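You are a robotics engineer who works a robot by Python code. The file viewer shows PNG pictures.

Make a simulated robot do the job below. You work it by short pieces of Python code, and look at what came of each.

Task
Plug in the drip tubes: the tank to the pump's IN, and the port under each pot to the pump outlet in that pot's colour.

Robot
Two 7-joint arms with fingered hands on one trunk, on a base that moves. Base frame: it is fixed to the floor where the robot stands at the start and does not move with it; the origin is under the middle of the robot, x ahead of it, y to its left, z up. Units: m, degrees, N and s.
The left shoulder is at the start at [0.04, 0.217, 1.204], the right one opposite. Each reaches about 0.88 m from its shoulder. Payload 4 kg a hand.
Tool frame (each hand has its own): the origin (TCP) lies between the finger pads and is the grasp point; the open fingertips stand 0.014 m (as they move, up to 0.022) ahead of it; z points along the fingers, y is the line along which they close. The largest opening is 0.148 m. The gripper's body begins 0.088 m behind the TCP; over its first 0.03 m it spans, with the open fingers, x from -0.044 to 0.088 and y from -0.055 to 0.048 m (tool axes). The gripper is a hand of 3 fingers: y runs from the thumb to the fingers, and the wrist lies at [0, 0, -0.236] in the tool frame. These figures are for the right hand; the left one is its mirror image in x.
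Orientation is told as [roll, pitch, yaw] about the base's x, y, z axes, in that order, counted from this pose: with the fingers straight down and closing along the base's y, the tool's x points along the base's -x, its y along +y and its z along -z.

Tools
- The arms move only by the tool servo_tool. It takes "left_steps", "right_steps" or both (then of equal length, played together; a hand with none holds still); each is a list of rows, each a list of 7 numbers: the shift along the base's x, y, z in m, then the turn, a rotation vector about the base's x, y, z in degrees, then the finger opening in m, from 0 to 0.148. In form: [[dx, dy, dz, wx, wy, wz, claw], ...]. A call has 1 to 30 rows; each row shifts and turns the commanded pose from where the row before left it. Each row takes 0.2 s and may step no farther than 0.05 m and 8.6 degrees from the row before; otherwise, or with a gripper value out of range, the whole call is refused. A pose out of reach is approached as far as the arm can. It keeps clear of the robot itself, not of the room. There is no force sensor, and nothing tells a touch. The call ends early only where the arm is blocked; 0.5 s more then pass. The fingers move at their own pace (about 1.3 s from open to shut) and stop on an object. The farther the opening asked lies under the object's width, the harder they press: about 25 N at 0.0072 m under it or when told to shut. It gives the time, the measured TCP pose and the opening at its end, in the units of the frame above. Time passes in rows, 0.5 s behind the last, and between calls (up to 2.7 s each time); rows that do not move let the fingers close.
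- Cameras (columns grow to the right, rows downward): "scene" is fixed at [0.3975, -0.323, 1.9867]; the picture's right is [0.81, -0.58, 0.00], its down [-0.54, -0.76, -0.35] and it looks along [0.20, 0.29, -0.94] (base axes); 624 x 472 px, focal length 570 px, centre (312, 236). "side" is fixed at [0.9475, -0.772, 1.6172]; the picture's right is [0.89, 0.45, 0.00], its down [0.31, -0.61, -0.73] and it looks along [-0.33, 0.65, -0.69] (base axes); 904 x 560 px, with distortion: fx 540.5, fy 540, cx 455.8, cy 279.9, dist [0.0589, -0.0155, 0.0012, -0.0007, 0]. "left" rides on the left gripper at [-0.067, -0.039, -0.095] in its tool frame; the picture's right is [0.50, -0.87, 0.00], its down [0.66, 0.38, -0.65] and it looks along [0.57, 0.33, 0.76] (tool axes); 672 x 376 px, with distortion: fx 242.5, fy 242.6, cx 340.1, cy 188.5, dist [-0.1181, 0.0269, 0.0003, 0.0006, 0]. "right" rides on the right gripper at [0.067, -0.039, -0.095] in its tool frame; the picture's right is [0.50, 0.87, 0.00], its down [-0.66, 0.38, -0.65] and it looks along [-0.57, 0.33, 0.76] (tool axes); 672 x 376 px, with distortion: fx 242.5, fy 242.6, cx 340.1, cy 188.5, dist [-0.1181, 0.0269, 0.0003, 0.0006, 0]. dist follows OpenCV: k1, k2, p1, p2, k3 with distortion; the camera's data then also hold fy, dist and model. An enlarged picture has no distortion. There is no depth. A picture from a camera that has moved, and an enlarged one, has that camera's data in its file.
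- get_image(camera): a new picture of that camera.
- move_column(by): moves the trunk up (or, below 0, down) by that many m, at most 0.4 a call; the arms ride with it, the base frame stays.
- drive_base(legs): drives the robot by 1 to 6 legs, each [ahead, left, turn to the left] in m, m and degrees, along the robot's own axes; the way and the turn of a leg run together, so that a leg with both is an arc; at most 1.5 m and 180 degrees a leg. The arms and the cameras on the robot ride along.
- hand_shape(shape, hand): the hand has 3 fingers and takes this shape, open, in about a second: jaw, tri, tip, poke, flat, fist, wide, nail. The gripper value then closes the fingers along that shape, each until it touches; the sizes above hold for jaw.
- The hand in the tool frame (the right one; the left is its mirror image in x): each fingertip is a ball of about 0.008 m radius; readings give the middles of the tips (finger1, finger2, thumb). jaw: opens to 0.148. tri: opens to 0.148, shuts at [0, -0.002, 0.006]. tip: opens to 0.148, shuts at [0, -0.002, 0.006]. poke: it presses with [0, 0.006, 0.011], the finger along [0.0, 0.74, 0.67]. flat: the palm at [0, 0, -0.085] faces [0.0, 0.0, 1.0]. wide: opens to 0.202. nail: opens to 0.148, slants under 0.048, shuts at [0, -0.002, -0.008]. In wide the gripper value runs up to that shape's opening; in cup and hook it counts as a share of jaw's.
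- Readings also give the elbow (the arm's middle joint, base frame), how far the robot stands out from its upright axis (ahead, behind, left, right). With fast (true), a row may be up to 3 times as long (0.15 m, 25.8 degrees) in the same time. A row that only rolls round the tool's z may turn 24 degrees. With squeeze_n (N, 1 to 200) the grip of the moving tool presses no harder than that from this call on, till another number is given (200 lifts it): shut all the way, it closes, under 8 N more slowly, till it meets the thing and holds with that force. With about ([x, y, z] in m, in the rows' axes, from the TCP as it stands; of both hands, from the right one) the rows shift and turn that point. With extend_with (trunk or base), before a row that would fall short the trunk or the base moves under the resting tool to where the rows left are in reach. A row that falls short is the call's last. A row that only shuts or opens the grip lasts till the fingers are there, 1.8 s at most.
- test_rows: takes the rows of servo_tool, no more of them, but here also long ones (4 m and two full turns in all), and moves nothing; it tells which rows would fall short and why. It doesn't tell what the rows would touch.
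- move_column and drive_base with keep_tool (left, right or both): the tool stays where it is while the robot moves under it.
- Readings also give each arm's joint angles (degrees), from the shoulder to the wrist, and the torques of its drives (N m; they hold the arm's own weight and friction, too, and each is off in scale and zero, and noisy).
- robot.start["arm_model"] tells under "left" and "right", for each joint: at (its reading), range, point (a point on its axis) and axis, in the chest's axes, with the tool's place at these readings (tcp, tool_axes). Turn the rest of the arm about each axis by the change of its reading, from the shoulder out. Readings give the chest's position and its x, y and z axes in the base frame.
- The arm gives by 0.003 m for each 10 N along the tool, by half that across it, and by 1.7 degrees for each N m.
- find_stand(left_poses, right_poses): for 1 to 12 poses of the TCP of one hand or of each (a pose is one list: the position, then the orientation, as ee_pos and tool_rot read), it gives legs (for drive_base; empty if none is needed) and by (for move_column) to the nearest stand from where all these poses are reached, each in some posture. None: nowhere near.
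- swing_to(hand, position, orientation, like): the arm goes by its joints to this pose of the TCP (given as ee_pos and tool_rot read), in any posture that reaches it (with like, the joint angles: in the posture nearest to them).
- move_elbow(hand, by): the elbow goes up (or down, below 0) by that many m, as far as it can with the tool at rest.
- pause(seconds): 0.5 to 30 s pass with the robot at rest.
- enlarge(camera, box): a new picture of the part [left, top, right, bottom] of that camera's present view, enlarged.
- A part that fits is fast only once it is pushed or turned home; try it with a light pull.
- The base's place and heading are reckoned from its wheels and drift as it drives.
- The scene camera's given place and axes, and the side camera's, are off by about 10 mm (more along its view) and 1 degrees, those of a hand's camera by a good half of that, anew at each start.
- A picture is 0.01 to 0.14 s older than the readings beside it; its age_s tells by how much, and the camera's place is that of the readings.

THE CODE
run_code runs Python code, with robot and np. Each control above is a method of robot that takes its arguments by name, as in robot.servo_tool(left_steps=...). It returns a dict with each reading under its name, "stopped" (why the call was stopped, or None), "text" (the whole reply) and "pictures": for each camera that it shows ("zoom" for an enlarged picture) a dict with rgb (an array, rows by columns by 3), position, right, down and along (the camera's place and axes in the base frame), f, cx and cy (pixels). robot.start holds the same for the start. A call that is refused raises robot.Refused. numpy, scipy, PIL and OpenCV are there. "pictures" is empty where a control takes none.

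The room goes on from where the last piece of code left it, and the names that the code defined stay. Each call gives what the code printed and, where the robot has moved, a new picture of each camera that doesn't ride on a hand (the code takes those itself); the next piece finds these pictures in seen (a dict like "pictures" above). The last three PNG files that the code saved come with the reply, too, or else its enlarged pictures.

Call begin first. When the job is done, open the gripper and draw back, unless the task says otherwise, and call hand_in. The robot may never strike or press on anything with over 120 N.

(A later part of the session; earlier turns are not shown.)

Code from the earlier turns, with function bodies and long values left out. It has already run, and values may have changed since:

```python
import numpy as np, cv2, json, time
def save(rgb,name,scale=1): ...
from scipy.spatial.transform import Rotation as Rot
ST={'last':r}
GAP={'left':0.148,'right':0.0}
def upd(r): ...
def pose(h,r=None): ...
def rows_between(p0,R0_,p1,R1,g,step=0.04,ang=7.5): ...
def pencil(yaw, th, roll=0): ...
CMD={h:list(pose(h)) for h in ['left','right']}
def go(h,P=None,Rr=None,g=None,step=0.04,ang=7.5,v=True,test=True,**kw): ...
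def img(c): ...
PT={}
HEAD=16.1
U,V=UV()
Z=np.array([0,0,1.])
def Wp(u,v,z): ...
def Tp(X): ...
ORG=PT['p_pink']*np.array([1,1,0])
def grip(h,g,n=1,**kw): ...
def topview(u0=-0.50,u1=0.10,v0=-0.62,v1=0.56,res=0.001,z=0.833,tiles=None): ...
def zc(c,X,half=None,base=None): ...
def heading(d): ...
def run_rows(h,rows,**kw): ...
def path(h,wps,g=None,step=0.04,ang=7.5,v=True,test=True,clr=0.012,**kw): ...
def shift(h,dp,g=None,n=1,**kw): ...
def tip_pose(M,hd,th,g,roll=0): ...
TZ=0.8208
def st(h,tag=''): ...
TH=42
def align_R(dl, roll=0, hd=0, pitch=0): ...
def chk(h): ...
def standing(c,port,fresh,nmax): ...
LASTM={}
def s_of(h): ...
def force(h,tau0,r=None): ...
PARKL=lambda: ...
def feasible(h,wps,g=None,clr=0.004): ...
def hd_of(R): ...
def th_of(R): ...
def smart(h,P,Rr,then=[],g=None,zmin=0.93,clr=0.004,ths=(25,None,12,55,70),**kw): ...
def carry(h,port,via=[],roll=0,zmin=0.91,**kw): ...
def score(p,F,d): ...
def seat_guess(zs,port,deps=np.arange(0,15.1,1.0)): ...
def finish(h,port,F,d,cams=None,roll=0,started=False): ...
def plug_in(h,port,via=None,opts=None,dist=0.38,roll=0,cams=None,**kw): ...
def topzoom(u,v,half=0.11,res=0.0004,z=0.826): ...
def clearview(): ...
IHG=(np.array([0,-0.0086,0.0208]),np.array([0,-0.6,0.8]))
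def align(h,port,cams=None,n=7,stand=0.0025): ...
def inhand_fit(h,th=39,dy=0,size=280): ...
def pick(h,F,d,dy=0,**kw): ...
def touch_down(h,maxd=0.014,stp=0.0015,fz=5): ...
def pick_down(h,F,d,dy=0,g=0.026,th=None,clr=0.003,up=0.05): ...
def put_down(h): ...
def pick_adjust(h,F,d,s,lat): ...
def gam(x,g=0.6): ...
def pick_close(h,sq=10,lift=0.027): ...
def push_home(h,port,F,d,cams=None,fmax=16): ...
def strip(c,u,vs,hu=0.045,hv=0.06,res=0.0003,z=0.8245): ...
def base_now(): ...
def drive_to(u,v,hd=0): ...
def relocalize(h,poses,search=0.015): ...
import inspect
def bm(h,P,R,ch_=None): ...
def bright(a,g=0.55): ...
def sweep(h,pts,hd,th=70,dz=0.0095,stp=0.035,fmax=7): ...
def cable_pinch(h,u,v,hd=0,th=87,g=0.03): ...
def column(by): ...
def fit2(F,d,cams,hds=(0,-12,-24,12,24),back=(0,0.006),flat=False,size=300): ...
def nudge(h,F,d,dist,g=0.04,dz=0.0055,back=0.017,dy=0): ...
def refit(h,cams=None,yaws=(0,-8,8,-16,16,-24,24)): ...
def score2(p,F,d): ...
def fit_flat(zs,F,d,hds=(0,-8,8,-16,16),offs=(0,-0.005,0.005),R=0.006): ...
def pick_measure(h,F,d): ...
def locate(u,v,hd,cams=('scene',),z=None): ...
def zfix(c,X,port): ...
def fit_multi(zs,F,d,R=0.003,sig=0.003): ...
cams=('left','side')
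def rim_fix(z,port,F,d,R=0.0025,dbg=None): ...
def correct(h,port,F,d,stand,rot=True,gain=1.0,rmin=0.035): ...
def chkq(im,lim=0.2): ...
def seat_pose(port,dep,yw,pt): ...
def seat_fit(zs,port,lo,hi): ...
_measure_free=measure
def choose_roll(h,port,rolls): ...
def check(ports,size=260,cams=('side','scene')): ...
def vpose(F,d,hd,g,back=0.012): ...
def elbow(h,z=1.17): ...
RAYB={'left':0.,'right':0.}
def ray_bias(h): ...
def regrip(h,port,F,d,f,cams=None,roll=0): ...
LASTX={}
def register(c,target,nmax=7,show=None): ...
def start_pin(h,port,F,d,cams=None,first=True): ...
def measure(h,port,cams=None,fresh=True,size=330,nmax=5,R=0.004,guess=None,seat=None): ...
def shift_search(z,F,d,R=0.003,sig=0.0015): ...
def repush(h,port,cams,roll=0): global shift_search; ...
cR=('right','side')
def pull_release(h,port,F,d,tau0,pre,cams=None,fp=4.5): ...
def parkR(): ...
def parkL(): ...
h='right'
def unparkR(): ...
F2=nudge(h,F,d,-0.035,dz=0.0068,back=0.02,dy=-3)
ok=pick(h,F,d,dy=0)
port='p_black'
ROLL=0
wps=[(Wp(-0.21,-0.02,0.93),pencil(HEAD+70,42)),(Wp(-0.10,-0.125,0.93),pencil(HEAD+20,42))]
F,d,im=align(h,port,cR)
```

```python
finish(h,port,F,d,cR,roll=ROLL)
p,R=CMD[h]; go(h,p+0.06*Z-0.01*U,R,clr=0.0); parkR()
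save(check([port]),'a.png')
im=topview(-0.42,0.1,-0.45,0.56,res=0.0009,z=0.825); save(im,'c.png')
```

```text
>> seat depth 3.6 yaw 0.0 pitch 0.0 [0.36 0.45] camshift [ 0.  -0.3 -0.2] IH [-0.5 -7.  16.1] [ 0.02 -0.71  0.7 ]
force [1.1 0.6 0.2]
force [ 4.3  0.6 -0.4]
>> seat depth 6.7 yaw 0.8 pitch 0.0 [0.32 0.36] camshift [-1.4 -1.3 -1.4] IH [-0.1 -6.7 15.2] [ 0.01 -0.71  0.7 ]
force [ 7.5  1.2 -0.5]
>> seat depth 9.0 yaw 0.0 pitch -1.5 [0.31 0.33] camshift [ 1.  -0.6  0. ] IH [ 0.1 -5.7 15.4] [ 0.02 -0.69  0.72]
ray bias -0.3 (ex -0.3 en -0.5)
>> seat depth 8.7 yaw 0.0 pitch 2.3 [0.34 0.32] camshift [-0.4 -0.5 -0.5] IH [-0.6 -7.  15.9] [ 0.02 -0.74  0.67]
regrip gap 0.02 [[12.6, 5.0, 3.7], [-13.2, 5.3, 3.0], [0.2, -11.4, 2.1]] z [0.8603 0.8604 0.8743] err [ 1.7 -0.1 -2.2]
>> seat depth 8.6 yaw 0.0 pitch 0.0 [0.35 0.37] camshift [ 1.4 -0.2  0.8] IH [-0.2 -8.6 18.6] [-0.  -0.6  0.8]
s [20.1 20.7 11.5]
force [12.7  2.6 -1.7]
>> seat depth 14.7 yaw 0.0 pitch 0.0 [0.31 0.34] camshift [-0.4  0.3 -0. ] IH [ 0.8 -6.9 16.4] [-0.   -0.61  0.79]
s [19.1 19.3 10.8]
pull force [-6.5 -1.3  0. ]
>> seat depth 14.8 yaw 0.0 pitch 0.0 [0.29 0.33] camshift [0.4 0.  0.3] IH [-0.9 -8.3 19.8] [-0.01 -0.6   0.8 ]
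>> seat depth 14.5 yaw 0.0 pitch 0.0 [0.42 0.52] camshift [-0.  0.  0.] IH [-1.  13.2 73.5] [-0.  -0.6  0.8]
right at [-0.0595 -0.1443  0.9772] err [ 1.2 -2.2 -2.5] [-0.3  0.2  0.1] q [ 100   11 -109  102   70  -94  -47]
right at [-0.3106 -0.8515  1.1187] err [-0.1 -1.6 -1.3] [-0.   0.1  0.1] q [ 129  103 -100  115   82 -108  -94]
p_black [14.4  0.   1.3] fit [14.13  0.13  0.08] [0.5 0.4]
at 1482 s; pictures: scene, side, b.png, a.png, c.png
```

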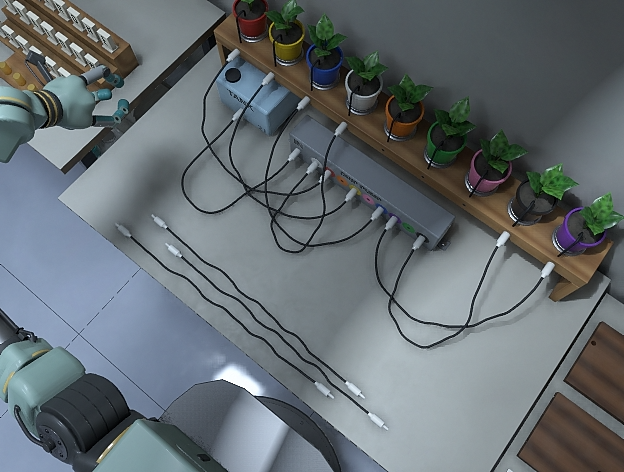

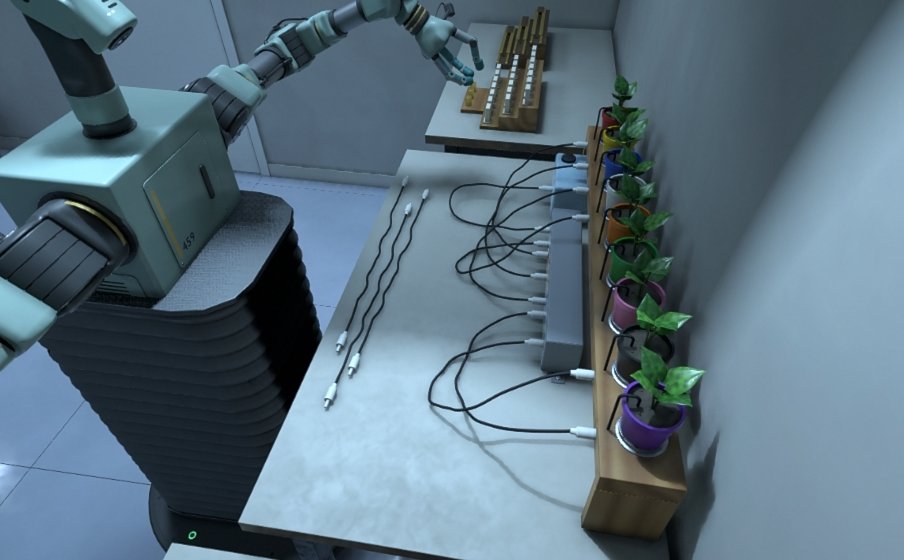

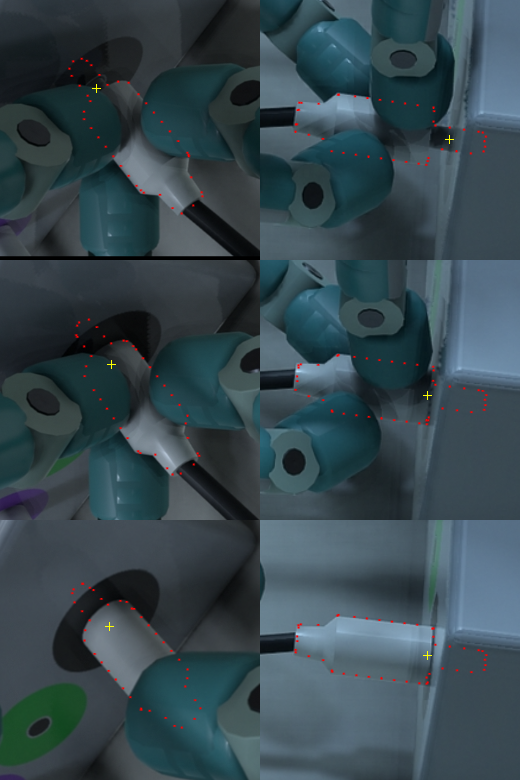

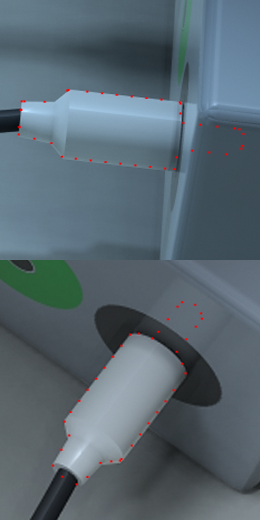

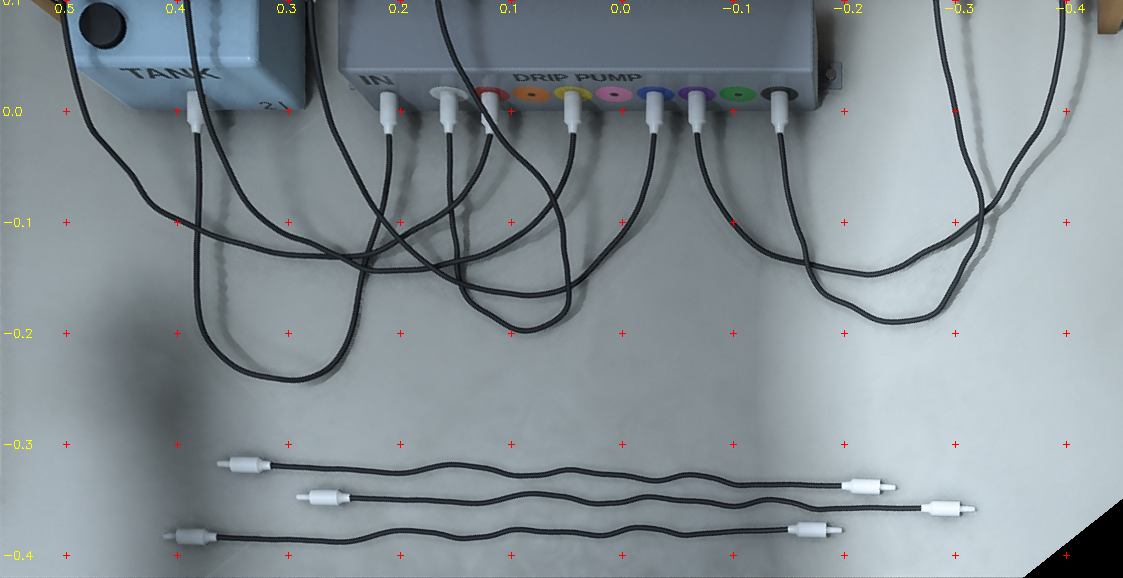

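```python
h='left'
F,d,im=locate(-0.339,-0.232,-90)
path(h,[(Wp(-0.2,0.1,1.06),pencil(HEAD-20,42)),(Wp(-0.28,-0.16,0.98),pencil(HEAD-68,42))],g=0.04,clr=0.01); elbow(h,1.21)
F2=nudge(h,F,d,0.04,dz=0.0068,back=0.018,dy=3)
shift(h,-0.004*U-0.012*Z,n=2)
F,d,im=locate(*Tp(F2)[:2],heading(d)-HEAD+5,cams=('left',)); save(im,'a.png')
z=zc('side',F,60); save(z['rgb'],'b.png')
```

```text
plug [-0.3385 -0.2319  0.828 ] hd -92.1 [0.53] sc 0.86
left at [-0.2814 -0.1604  0.982 ] err [-1.2 -0.8  2. ] [ 0.1 -0.   0.4] q [ 107   38 -114  137   60  -38 -116]
elbow [0.3552, 0.1891, 1.2095] [103.6, 39.6, -109.2, 137.0, 64.6, -41.9, -120.0]
left at [-0.3395 -0.2185  0.9094] err [-1.7 -0.2 -0.6] [-0.2  0.   0.2] q [  98   28 -119  131   54  -25 -136]
 gap 0.0403 [[-24.0, 13.4, 6.1], [24.0, 14.4, 6.4], [-0.1, -28.6, 5.4]] z [0.8384 0.8375 0.8702] err [-3.5 -0.5  2.5]
plug [-0.3017 -0.2271  0.828 ] hd -79.8 [0.43] sc 0.58
at 1495 s; pictures: scene, side, a.png, b.png
```

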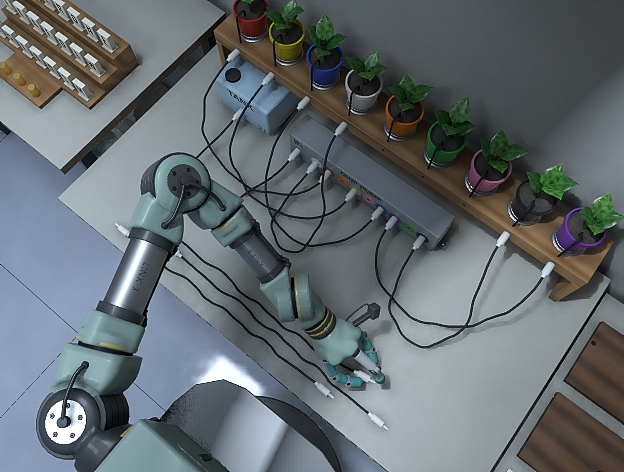

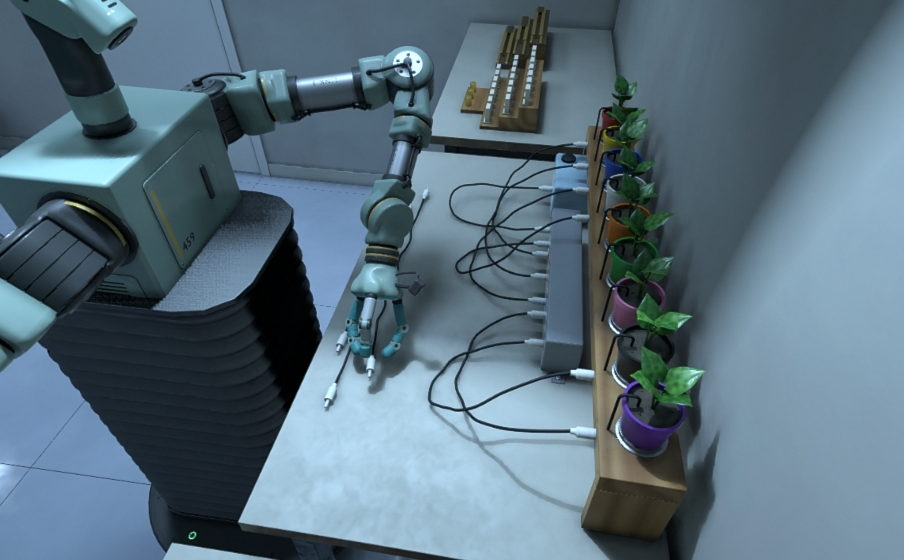

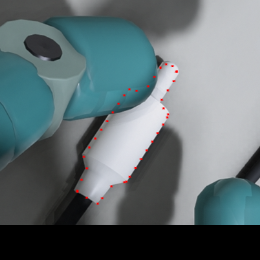

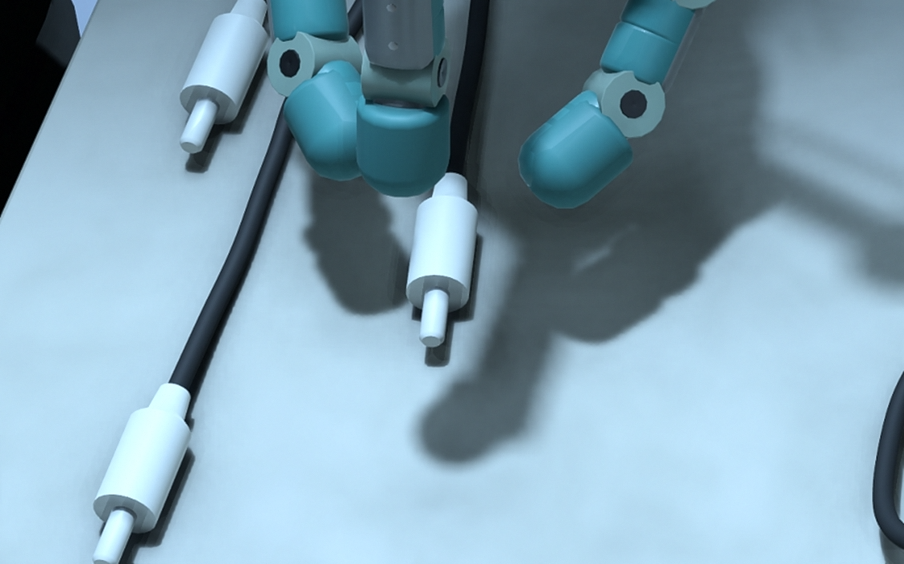

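```python
for (u,v) in [(-0.3,0.25),(-0.3,0.33),(-0.25,0.4)]:
    print(u,v,[(hd,bm('left',*tip_pose(Wp(u,v,TZ+0.008),HEAD+hd,TH,0.026))) for hd in (100,80,55)])
ok=pick(h,F,d,dy=0); print(ok)
```

```text
-0.3 0.25 [(100, (22, [92, 42, -125, 113, 123, -135, 46])), (80, (18, [91, 46, -127, 126, 108, -137, 39])), (55, (6, [77, 59, -115, 138, 84, -143, 17]))]
-0.3 0.33 [(100, (26, [88, 55, -119, 111, 113, -138, 33])), (80, (21, [83, 62, -115, 123, 95, -137, 20])), (55, (10, [62, 74, -96, 134, 62, -122, -15]))]
-0.25 0.4 [(100, (35, [82, 58, -109, 95, 100, -129, 9])), (80, (36, [74, 66, -100, 108, 80, -123, -8])), (55, (25, [63, 77, -91, 119, 54, -100, -37]))]
left at [-0.3048 -0.2089  0.8476] err [-1.  1.  1.] [-0.3 -0.1  0.1] q [  84   30 -115  126   44  -32 -128]
touch [(0.8313, 2.2), (0.8307, 0.5), (0.8295, -0.3), (0.8278, -0.8), (0.828, -1.4), (0.8275, -4.6), (0.8288, -8.3)]
s 24.2 lat 1.2 dyaw -1.0 q [0.55] sc 0.59 tipz [0.8291 0.8286]
s 19.4 lat 0.4 dyaw 0.6 q [0.44] sc 0.59 tipz [0.8293 0.8294]
0.02 gap 0.0209 [[-13.3, 4.2, 3.3], [13.6, 3.4, 2.7], [0.6, -10.6, 1.8]] z [0.8286 0.8297 0.8407] err [-2.6  0.4  1.5]
0.013 gap 0.0215 [[-13.3, 4.2, 3.3], [13.6, 3.4, 2.7], [0.6, -10.6, 1.8]] z [0.8282 0.8293 0.8403] err [-2.3  0.5  2.1]
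up gap 0.0197 [[-12.9, 4.9, 3.8], [12.7, 4.6, 3.4], [0.2, -9.3, 2.2]] z [0.854  0.8545 0.8657] err [-2.6  1.2  1.7]
inhand [-1.4 -7.  14.4] yaw 1.0 th 40.0 [0.48] s [16.  15.7  7.9]
True
at 1508 s; pictures: scene, side, c.png
```

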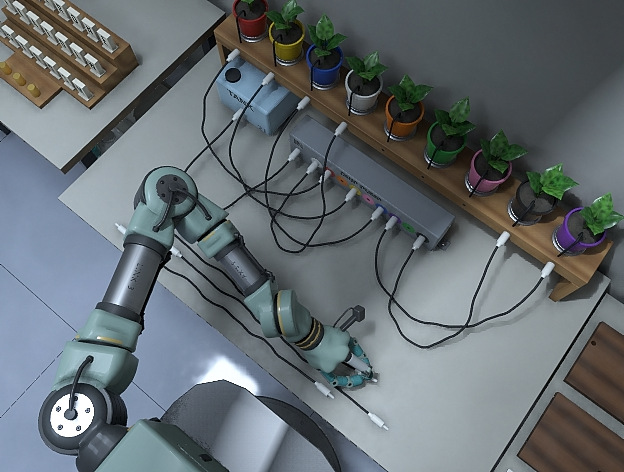

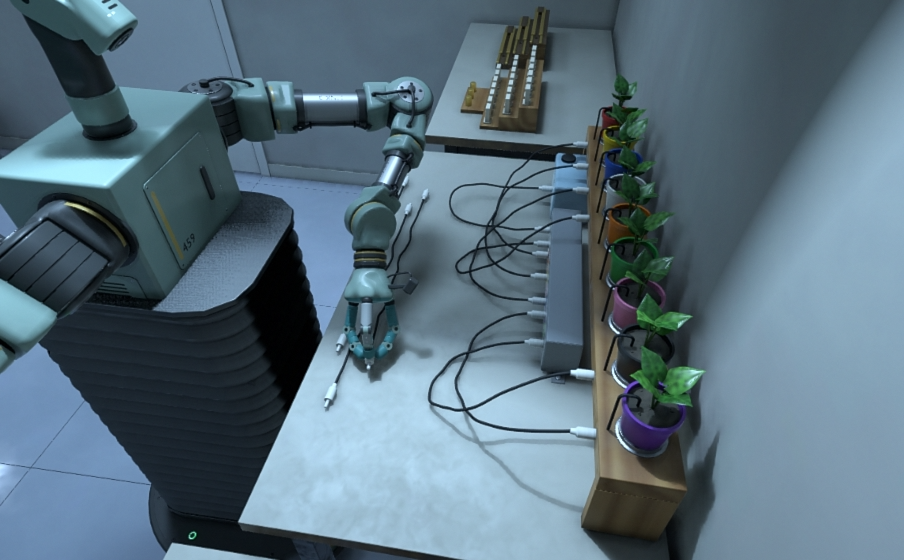

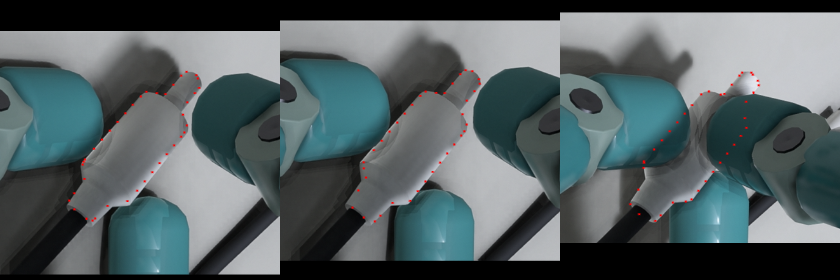

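```python
port='p_green'; ROLL=0
path(h,[(Wp(-0.285,-0.35,0.875),pencil(HEAD-78,42))],step=0.016,ang=4)
wps=[(Wp(-0.23,-0.30,0.96),pencil(HEAD-62,42)),(Wp(-0.13,-0.16,0.96),pencil(HEAD-25,42)),(Wp(-0.075,-0.11,0.92),pencil(HEAD-3,41))]
path(h,wps,step=0.018,ang=5); st(h)
carry(h,port,via=[],roll=ROLL,ths=(None,),zmin=0.88)
F,d,im=measure(h,port,cams,R=0.004,size=330); save(im,'a.png'); save(img(h)['rgb'],'b.png')
```

```text
left at [-0.2872 -0.349   0.8762] err [-2.4  0.3  1.2] [-0.3  0.3 -0. ] q [  86    8 -109  112   52  -40 -119]
left at [-0.0759 -0.1097  0.9192] err [-1.   0.  -0.8] [ 0.2 -0.3  0.4] q [  91   21 -107  109   61  -91  -53]
 gap 0.0201 [[-13.5, 4.4, 3.9], [13.3, 4.1, 3.4], [0.0, -9.6, 2.1]] z [0.9133 0.9139 0.9251] err [-1.   0.  -0.8]
left at [-0.0366 -0.1117  0.8659] err [-0.9 -1.3  1. ] [ 0.  -0.1  0.2] q [  85   16 -108   95   54  -85  -55]
 gap 0.0155 [[-12.9, 3.2, 4.1], [12.8, 3.3, 5.0], [-0.7, -8.8, 2.4]] z [0.8608 0.8602 0.8711] err [-0.9 -1.3  1. ]
>> tip [-4.1 -4.  -4.6] yaw 0.4 pitch -0.6 [0.39 0.37] IH [-0.2 -6.4 18.9] [ 0.01 -0.64  0.77]
at 1520 s; pictures: scene, side, a.png, b.png
```

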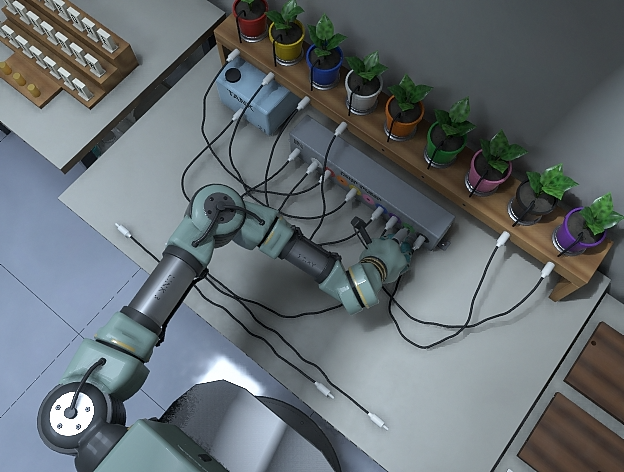

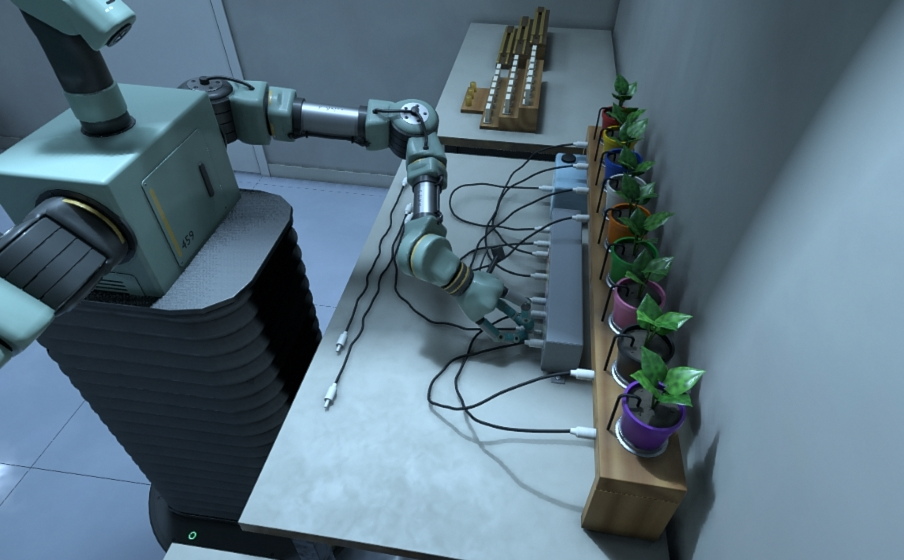

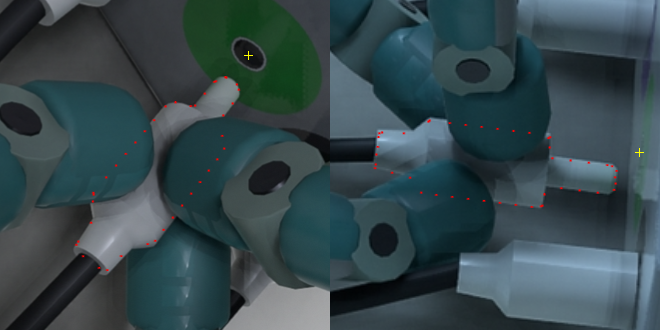

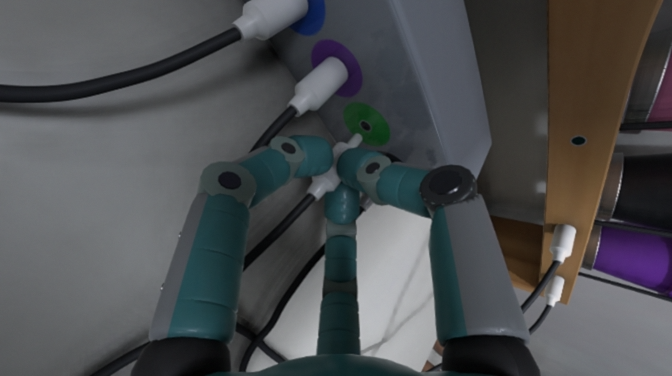

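```python
F,d,im=align(h,port,cams); save(im,'a.png'); st(h)
F,d,im,tau0,f=start_pin(h,port,F,d,cams); save(im,'b.png'); st(h)
```

```text
>> tip [-4.2 -3.9 -4.7] yaw 0.9 pitch -1.1 [0.3  0.37] IH [-0.  -6.4 19.7] [ 0.   -0.63  0.78] 
>> tip [-1.9  1.7 -3.2] yaw 1.4 pitch 1.3 [0.28 0.3 ] IH [-0.1 -3.4 20.8] [-0.01 -0.66  0.75] 
Traceback (most recent call last):
  File "code215", line 1, in <module>
    F,d,im=align(h,port,cams); save(im,'a.png'); st(h)
           ~~~~~^^^^^^^^^^^^^
  File "code70", line 17, in align
    if sorted(q)[-2]<0.2 or (i and np.hypot(off[1],off[2])>3.5): save(np.vstack(ims[-2:]),'a.png'); raise RuntimeError('doubtful fit')
                                                                                                    ^^^^^^^^^^^^^^^^^^^^^^^^^^^^^^^^^^
RuntimeError: doubtful fit
at 1521 s; pictures: scene, side, a.png
```

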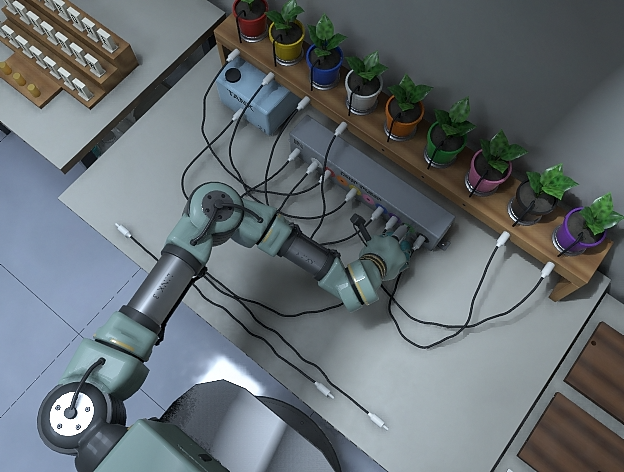

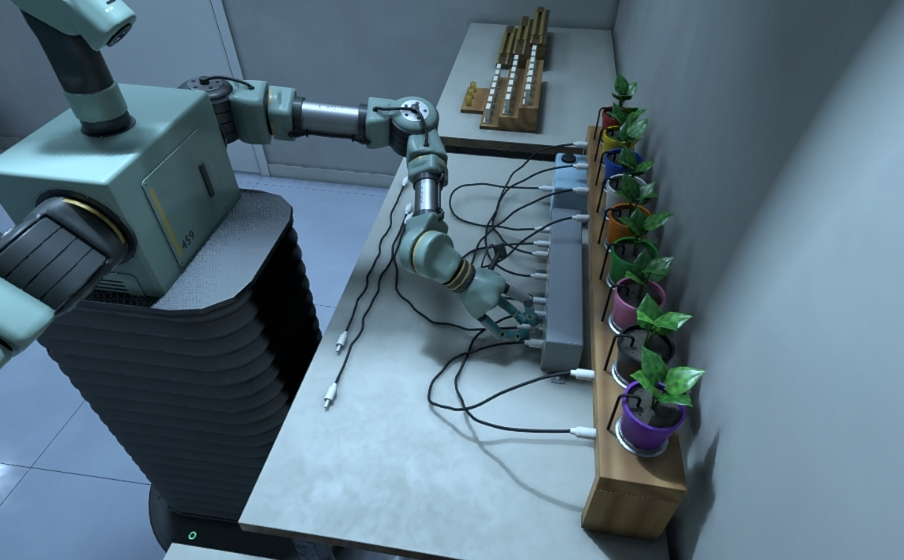

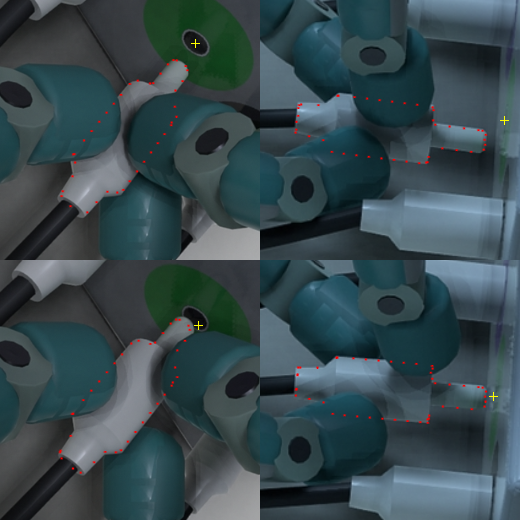

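```python
st(h)
src=inspect.getsource(_measure_free).replace("def measure(","def _measure_free(").replace("port.startswith('s_')","port not in NORIM")
NORIM=set()
exec(src)
LASTX[(h,port)]=np.r_[LASTX[(h,port)][:3]*0,0,0,0] if False else LASTX[(h,port)]
print(Tp(ORG+LASTX[(h,port)][:3]))
F,d,im=measure(h,port,cams,R=0.003,size=400); save(im,'a.png'); ray_bias(h)
```

```text
gap 0.0131 [[-13.7, 6.2, 6.3], [14.3, 6.3, 5.6], [-0.5, -11.6, 5.7]] z [0.8619 0.8623 0.8759] err [-0.1 -1.1  1.1]
[-0.0013 -0.0004 -0.0009]
>> tip [-2.   0.4 -1.4] yaw 1.9 pitch 2.4 [0.41 0.37] IH [-0.8 -4.4 20. ] [-0.02 -0.67  0.74]  rim [-0.1 -0. ] 0.27 0.58
ray bias 1.5 (ex -0.2 en 1.8)
at 1521 s; pictures: a.png
```

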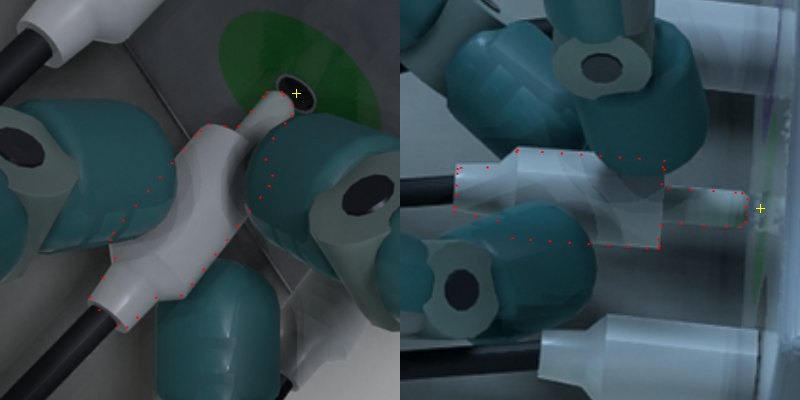

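```python
shift(h,0.0013*Z-0.0004*V,n=1)
F,d,im=measure(h,port,cams,R=0.003,size=330); ims=[im]; off=LASTM['off']
assert np.hypot(off[1],off[2])<1.2
tau0=ST['last'][h+'_joint torques']
shift(h,(0.004-off[0]/1000)*U-0.7*(off[1]*V+off[2]*Z)/1000,n=4); print(force(h,tau0))
F,d,im=measure(h,port,cams,size=330,seat=(-0.5,5)); ims.append(im); st(h); print(s_of(h)); save(np.vstack(ims),'a.png')
```

```text
>> tip [-3.   0.6 -0.1] yaw 2.6 pitch 2.6 [0.42 0.35] IH [-0.9 -4.  19.8] [-0.03 -0.68  0.74]  rim [-0.  0.] 0.28 0.60
[ 3.9 -1.4 -1.8]
>> seat depth 3.5 yaw 0.0 pitch 3.0 [0.36 0.5 ] camshift [ 0.9 -0.4  0.8] IH [-0.2 -4.4 19.7] [ 0.02 -0.68  0.73]
 gap 0.0138 [[-13.3, 7.0, 5.2], [12.9, 7.1, 5.8], [-0.7, -13.9, 6.1]] z [0.8627 0.8622 0.8782] err [-2.1 -1.7  0.4]
[18.6 17.8  3.5]
at 1524 s; pictures: scene, side, a.png
```

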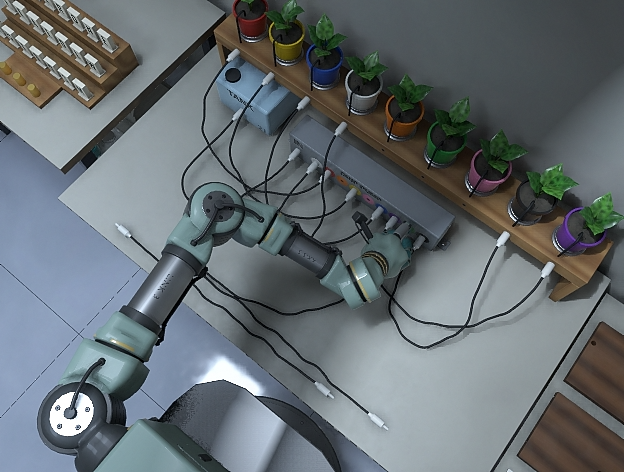

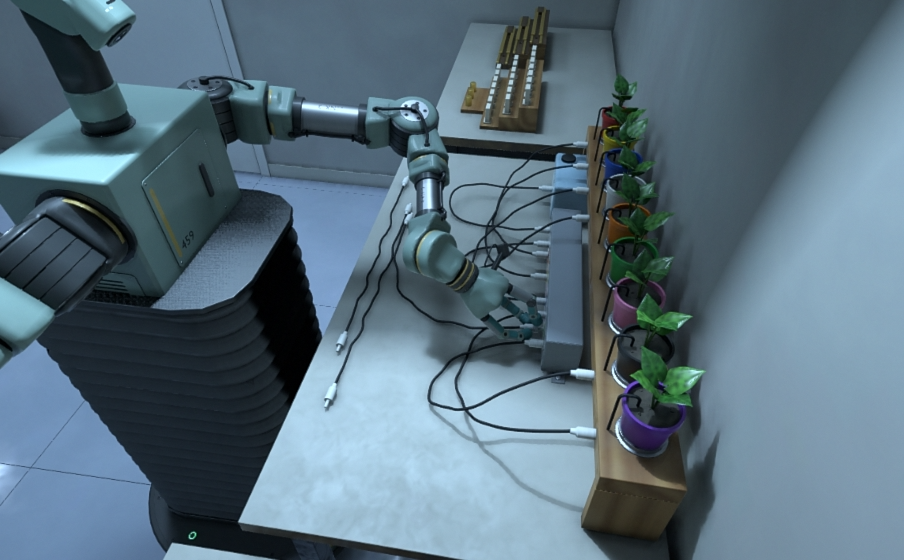

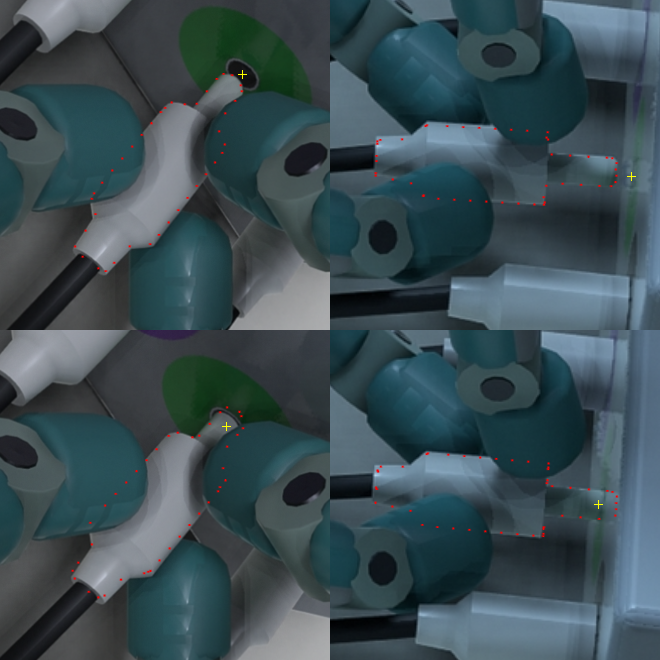

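```python
def tilt_push(h,deg,du,n=4):
    p,R=CMD[h]; M=p+R@np.array(ST['last'][h+'_fingertips'])[:2].mean(0); Rw=Rot.from_rotvec(-np.radians(deg)*V).as_matrix()
    rows=rows_between(p,R,M+Rw@(p-M)+du*U,Rw@R,GAP[h],0.002,2); run_rows(h,rows+[[0,0,0,0,0,0,GAP[h]]])
print(th_of(CMD[h][1])); tilt_push(h,7,0.0045); print(th_of(CMD[h][1]),force(h,tau0))
F,d,im=measure(h,port,cams,size=330,seat=(3,9.5)); st(h); print(s_of(h)); save(im,'a.png')
```

```text
39.989362060042275
32.990251969624985 [ 7.2 -0.7 -0.7]
>> seat depth 5.0 yaw 0.0 pitch 6.0 [0.35 0.53] camshift [ 1.  -0.   0.8] IH [-0.1 -1.6 19.9] [ 0.01 -0.63  0.78]
 gap 0.0143 [[-12.8, 7.9, 6.1], [12.9, 8.3, 6.8], [-0.7, -13.9, 6.1]] z [0.8601 0.8595 0.8785] err [-2.9 -1.2 -0.9]
[16.9 16.2  3. ]
at 1525 s; pictures: scene, side, a.png
```

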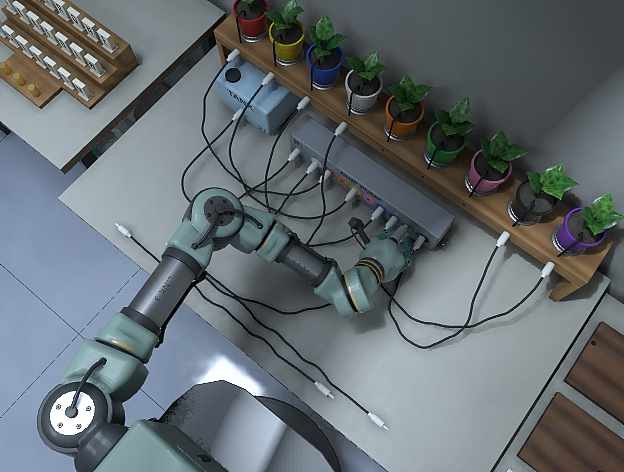

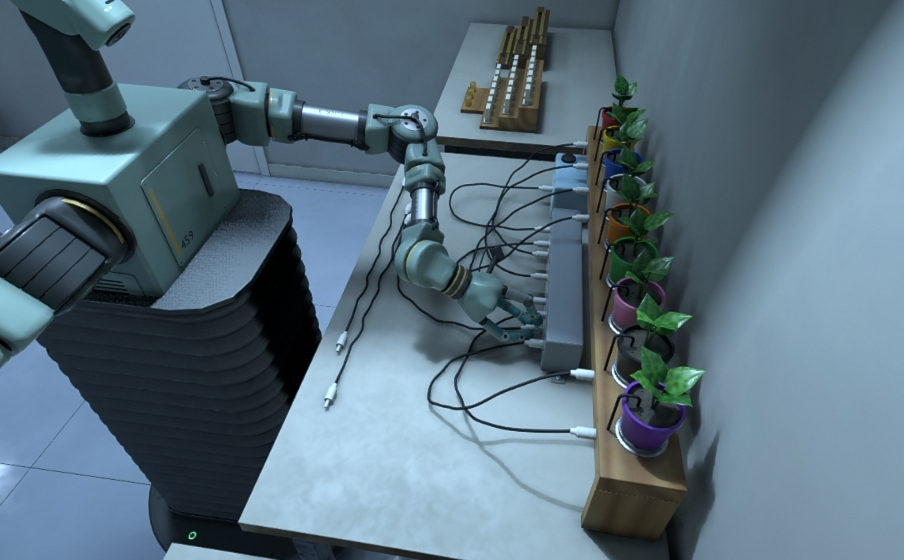

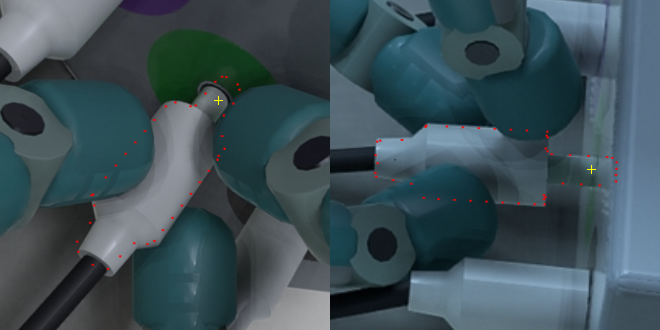

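```python
shift(h,0.0022*Z-0.0005*U,n=2); shift(h,0.003*U,n=2); print(force(h,tau0))
F,d,im=measure(h,port,cams,size=330,seat=(3,10.5)); st(h); print(s_of(h)); save(im,'a.png')
```

```text
[ 7.2 -1.   0.2]
>> seat depth 8.0 yaw -1.5 pitch 3.0 [0.39 0.52] camshift [ 1.   1.9 -0.5] IH [ 0.2 -1.5 20.3] [ 0.04 -0.59  0.81]
 gap 0.0144 [[-13.1, 7.0, 6.8], [12.5, 7.2, 6.2], [-0.7, -13.9, 6.1]] z [0.8618 0.862  0.8797] err [-1.  -1.4 -1.8]
[16.5 16.1  4.3]
at 1527 s; pictures: scene, side, a.png
```

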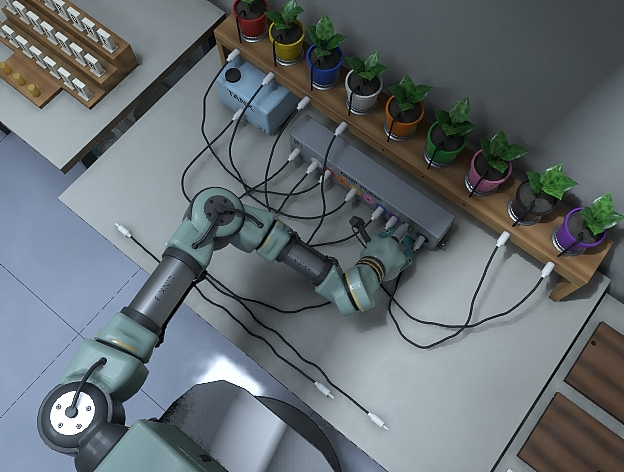

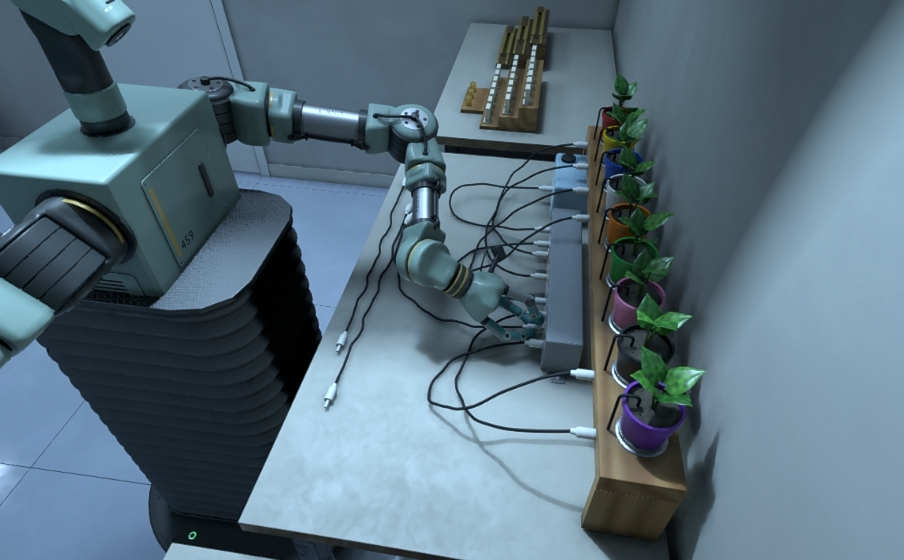

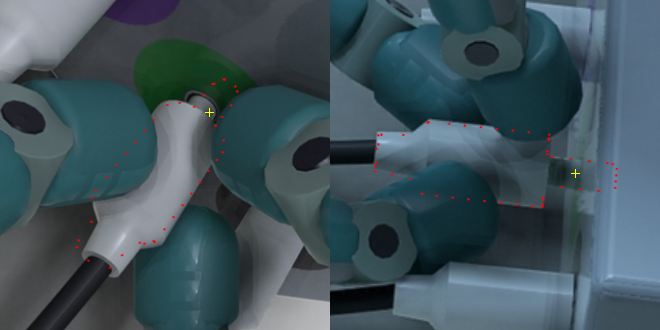

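```python
IHG0=IHG; IHG42=(np.array([0,-0.01005,0.0196]),np.array([0,-np.sin(np.radians(42)),np.cos(np.radians(42))]))
IHG=IHG42; GO=0.022; RAYB[h]=0*Z
run_rows(h,[[0,0,0,0,0,0,GO],list(map(float,np.r_[-0.003*U,0,0,0,GO])),[0,0,0,0,0,0,GO]])
F,d,im=regrip(h,port,F,d,np.zeros(3),cams,0); save(im,'a.png')
```

```text
>> seat depth 7.8 yaw 1.5 pitch 0.0 [0.49 0.62] camshift [ 1.4 -1.   1.7] IH [ 0.4  0.3 21.4] [-0.01 -0.54  0.84]
regrip gap 0.0132 [[-12.4, 6.0, 4.8], [12.3, 6.1, 5.2], [0.7, -10.0, 4.8]] z [0.8595 0.8592 0.8714] err [-1.7 -0.5  0.9]
>> seat depth 8.1 yaw 0.0 pitch 4.5 [0.3  0.53] camshift [ 1.   1.1 -0.1] IH [ -0.2 -10.   20.6] [ 0.   -0.73  0.69]
s [22.5 22.2 10.9]
>> seat depth 7.9 yaw 0.0 pitch 4.6 [0.49 0.6 ] camshift [1.7 0.5 0.7] IH [-0.1 -9.3 19.8] [ 0.   -0.73  0.69]
regrip gap 0.0163 [[-13.5, 5.9, 5.8], [12.5, 4.8, 6.4], [-0.4, -13.5, 4.7]] z [0.8559 0.8564 0.8711] err [-0.7 -1.2  0.7]
>> seat depth 7.7 yaw -0.7 pitch 2.3 [0.4  0.45] camshift [ 0.2 -1.   0.8] IH [ -1.2 -12.2  17.3] [ 0.   -0.7   0.72]
s [20.9 19.6  8.1]
>> seat depth 8.0 yaw 1.4 pitch 1.6 [0.45 0.62] camshift [ 1.4 -0.9  1.4] IH [ -1.2 -11.5  16.6] [-0.03 -0.69  0.72]
regrip gap 0.0153 [[-12.2, 5.8, 5.2], [12.9, 7.1, 6.2], [-0.9, -14.6, 5.2]] z [0.8572 0.8554 0.8723] err [-0.   0.5  1.2]
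>> seat depth 7.6 yaw -1.5 pitch 2.3 [0.41 0.47] camshift [ 0.1  0.9 -0.6] IH [  0.7 -11.7  16.7] [ 0.03 -0.7   0.71]
s [20.9 20.4  6.3]
>> seat depth 7.6 yaw -1.5 pitch 3.0 [0.48 0.6 ] camshift [ 0.4  2.  -1.1] IH [  1.  -10.9  16.9] [ 0.02 -0.71  0.71]
regrip gap 0.014 [[-11.0, 5.7, 5.8], [13.1, 6.5, 5.8], [-0.2, -15.8, 5.4]] z [0.8552 0.8547 0.8716] err [-1.2  0.4  1.2]
>> seat depth 7.4 yaw 0.7 pitch 3.0 [0.41 0.46] camshift [0.3 0.2 0. ] IH [ -0.8 -12.2  17. ] [-0.01 -0.7   0.71]
s [20.4 21.2  5.7]
Traceback (most recent call last):
  File "code220", line 4, in <module>
    F,d,im=regrip(h,port,F,d,np.zeros(3),cams,0); save(im,'a.png')
           ~~~~~~^^^^^^^^^^^^^^^^^^^^^^^^^^^^^^^
  File "code190", line 22, in regrip
    save(im,'a.png'); raise RuntimeError('no firm regrip')
                      ^^^^^^^^^^^^^^^^^^^^^^^^^^^^^^^^^^^^
RuntimeError: no firm regrip
at 1544 s; pictures: scene, side, a.png
```

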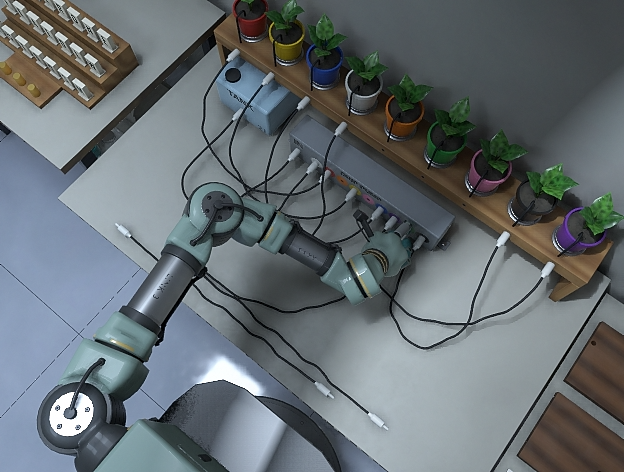

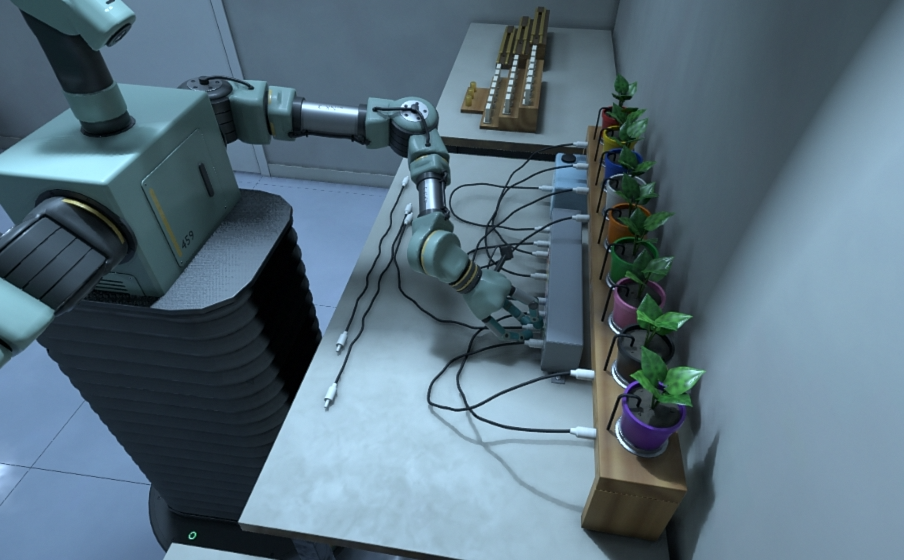

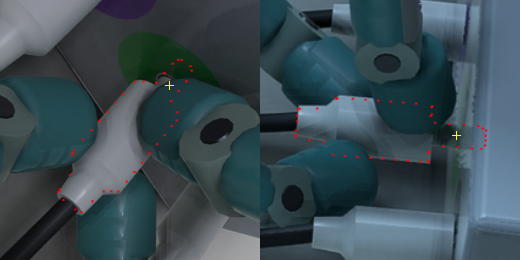

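```python
IHG=IHG0; GO=0.025
def regrip(h,port,F,d,f,cams=None,roll=0,offs=((0,0),(0.001,-0.0007),(0.001,0.0008),(0.0015,-0.0014))):
    if GAP[h]<0.02 and ST['last'][h+'_finger_gap']>0.017:
        b,r=ray_bias(h); RAYB[h]=0.6*b*(pose(h)[1]@r)
    if f[0]>3: shift(h,-min(0.004,0.0005*f[0])*U)
    for du,dn in offs:
        dep=LASTM['off'][0]
        if GAP[h]<0.02: grip(h,GO)
        F,d,im=measure(h,port,cams,size=260,seat=(max(0,dep-3),min(14.7,dep+3))); chkq(im); dep=LASTM['off'][0]
        Rt=pose(h)[1]; p=LASTM['p']+RAYB[h]; sag=-0.02*d[2]
        Rn=align_R(IHG[1],roll); up=Rn@np.array([0,-IHG[1][2],IHG[1][1]])
        Pn=PT[port]+(dep/1000-0.0139+0.0005+du)*U-Rn@IHG[0]+0.7*sag*Z+(-0.0005+dn)*up
        rows=rows_between(p,Rt,Pn,Rn,GO,0.006,4); run_rows(h,rows+[[0,0,0,0,0,0,GO]])
        shift(h,0.0008*U-0.0005*up,g=0.019,squeeze_n=14); shift(h,0.0014*U-0.0005*up,g=0.0,n=2,squeeze_n=14); upd(robot.pause(seconds=0.5)); st(h,'regrip')
        F,d,im=measure(h,port,cams,size=260,seat=(max(0,dep-2.1),min(14.7,dep+3))); print('s',s_of(h)); chkq(im)
        if ST['last'][h+'_finger_gap']>0.0165: return F,d,im
    save(im,'a.png'); raise RuntimeError('no firm regrip')
F,d,im=regrip(h,port,F,d,np.zeros(3),cams,0); save(im,'a.png')
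```

```text
>> seat depth 7.5 yaw -0.8 pitch 6.0 [0.55 0.6 ] camshift [-0.3  0.8 -0.7] IH [  0.4 -11.9  16.4] [ 0.01 -0.74  0.67]
regrip gap 0.0101 [[-11.4, 5.6, 6.5], [11.8, 6.8, 6.9], [0.2, -13.1, 6.0]] z [0.8562 0.855  0.8715] err [-0.8  0.1  0.8]
>> seat depth 7.9 yaw 0.0 pitch 3.0 [0.21 0.44] camshift [-0.4  0.5 -0.6] IH [-0.3 -9.7 18.9] [-0.   -0.64  0.77]
s [19.3 19.8  7.7]
>> seat depth 7.9 yaw 0.0 pitch 3.0 [0.56 0.65] camshift [1.1 0.6 0.4] IH [-1.1 -8.5 15.7] [-0.   -0.64  0.77]
regrip gap 0.0192 [[-10.4, 6.8, 3.9], [12.7, 7.3, 4.4], [0.0, -12.0, 2.9]] z [0.8576 0.8569 0.8733] err [-3.  -1.6  1.1]
>> seat depth 8.2 yaw 0.8 pitch 0.7 [0.37 0.52] camshift [0.9 0.9 0. ] IH [  0.9 -10.   20.3] [-0.01 -0.61  0.79]
s [23.1 23.3 12.5]
at 1555 s; pictures: scene, side, a.png
```

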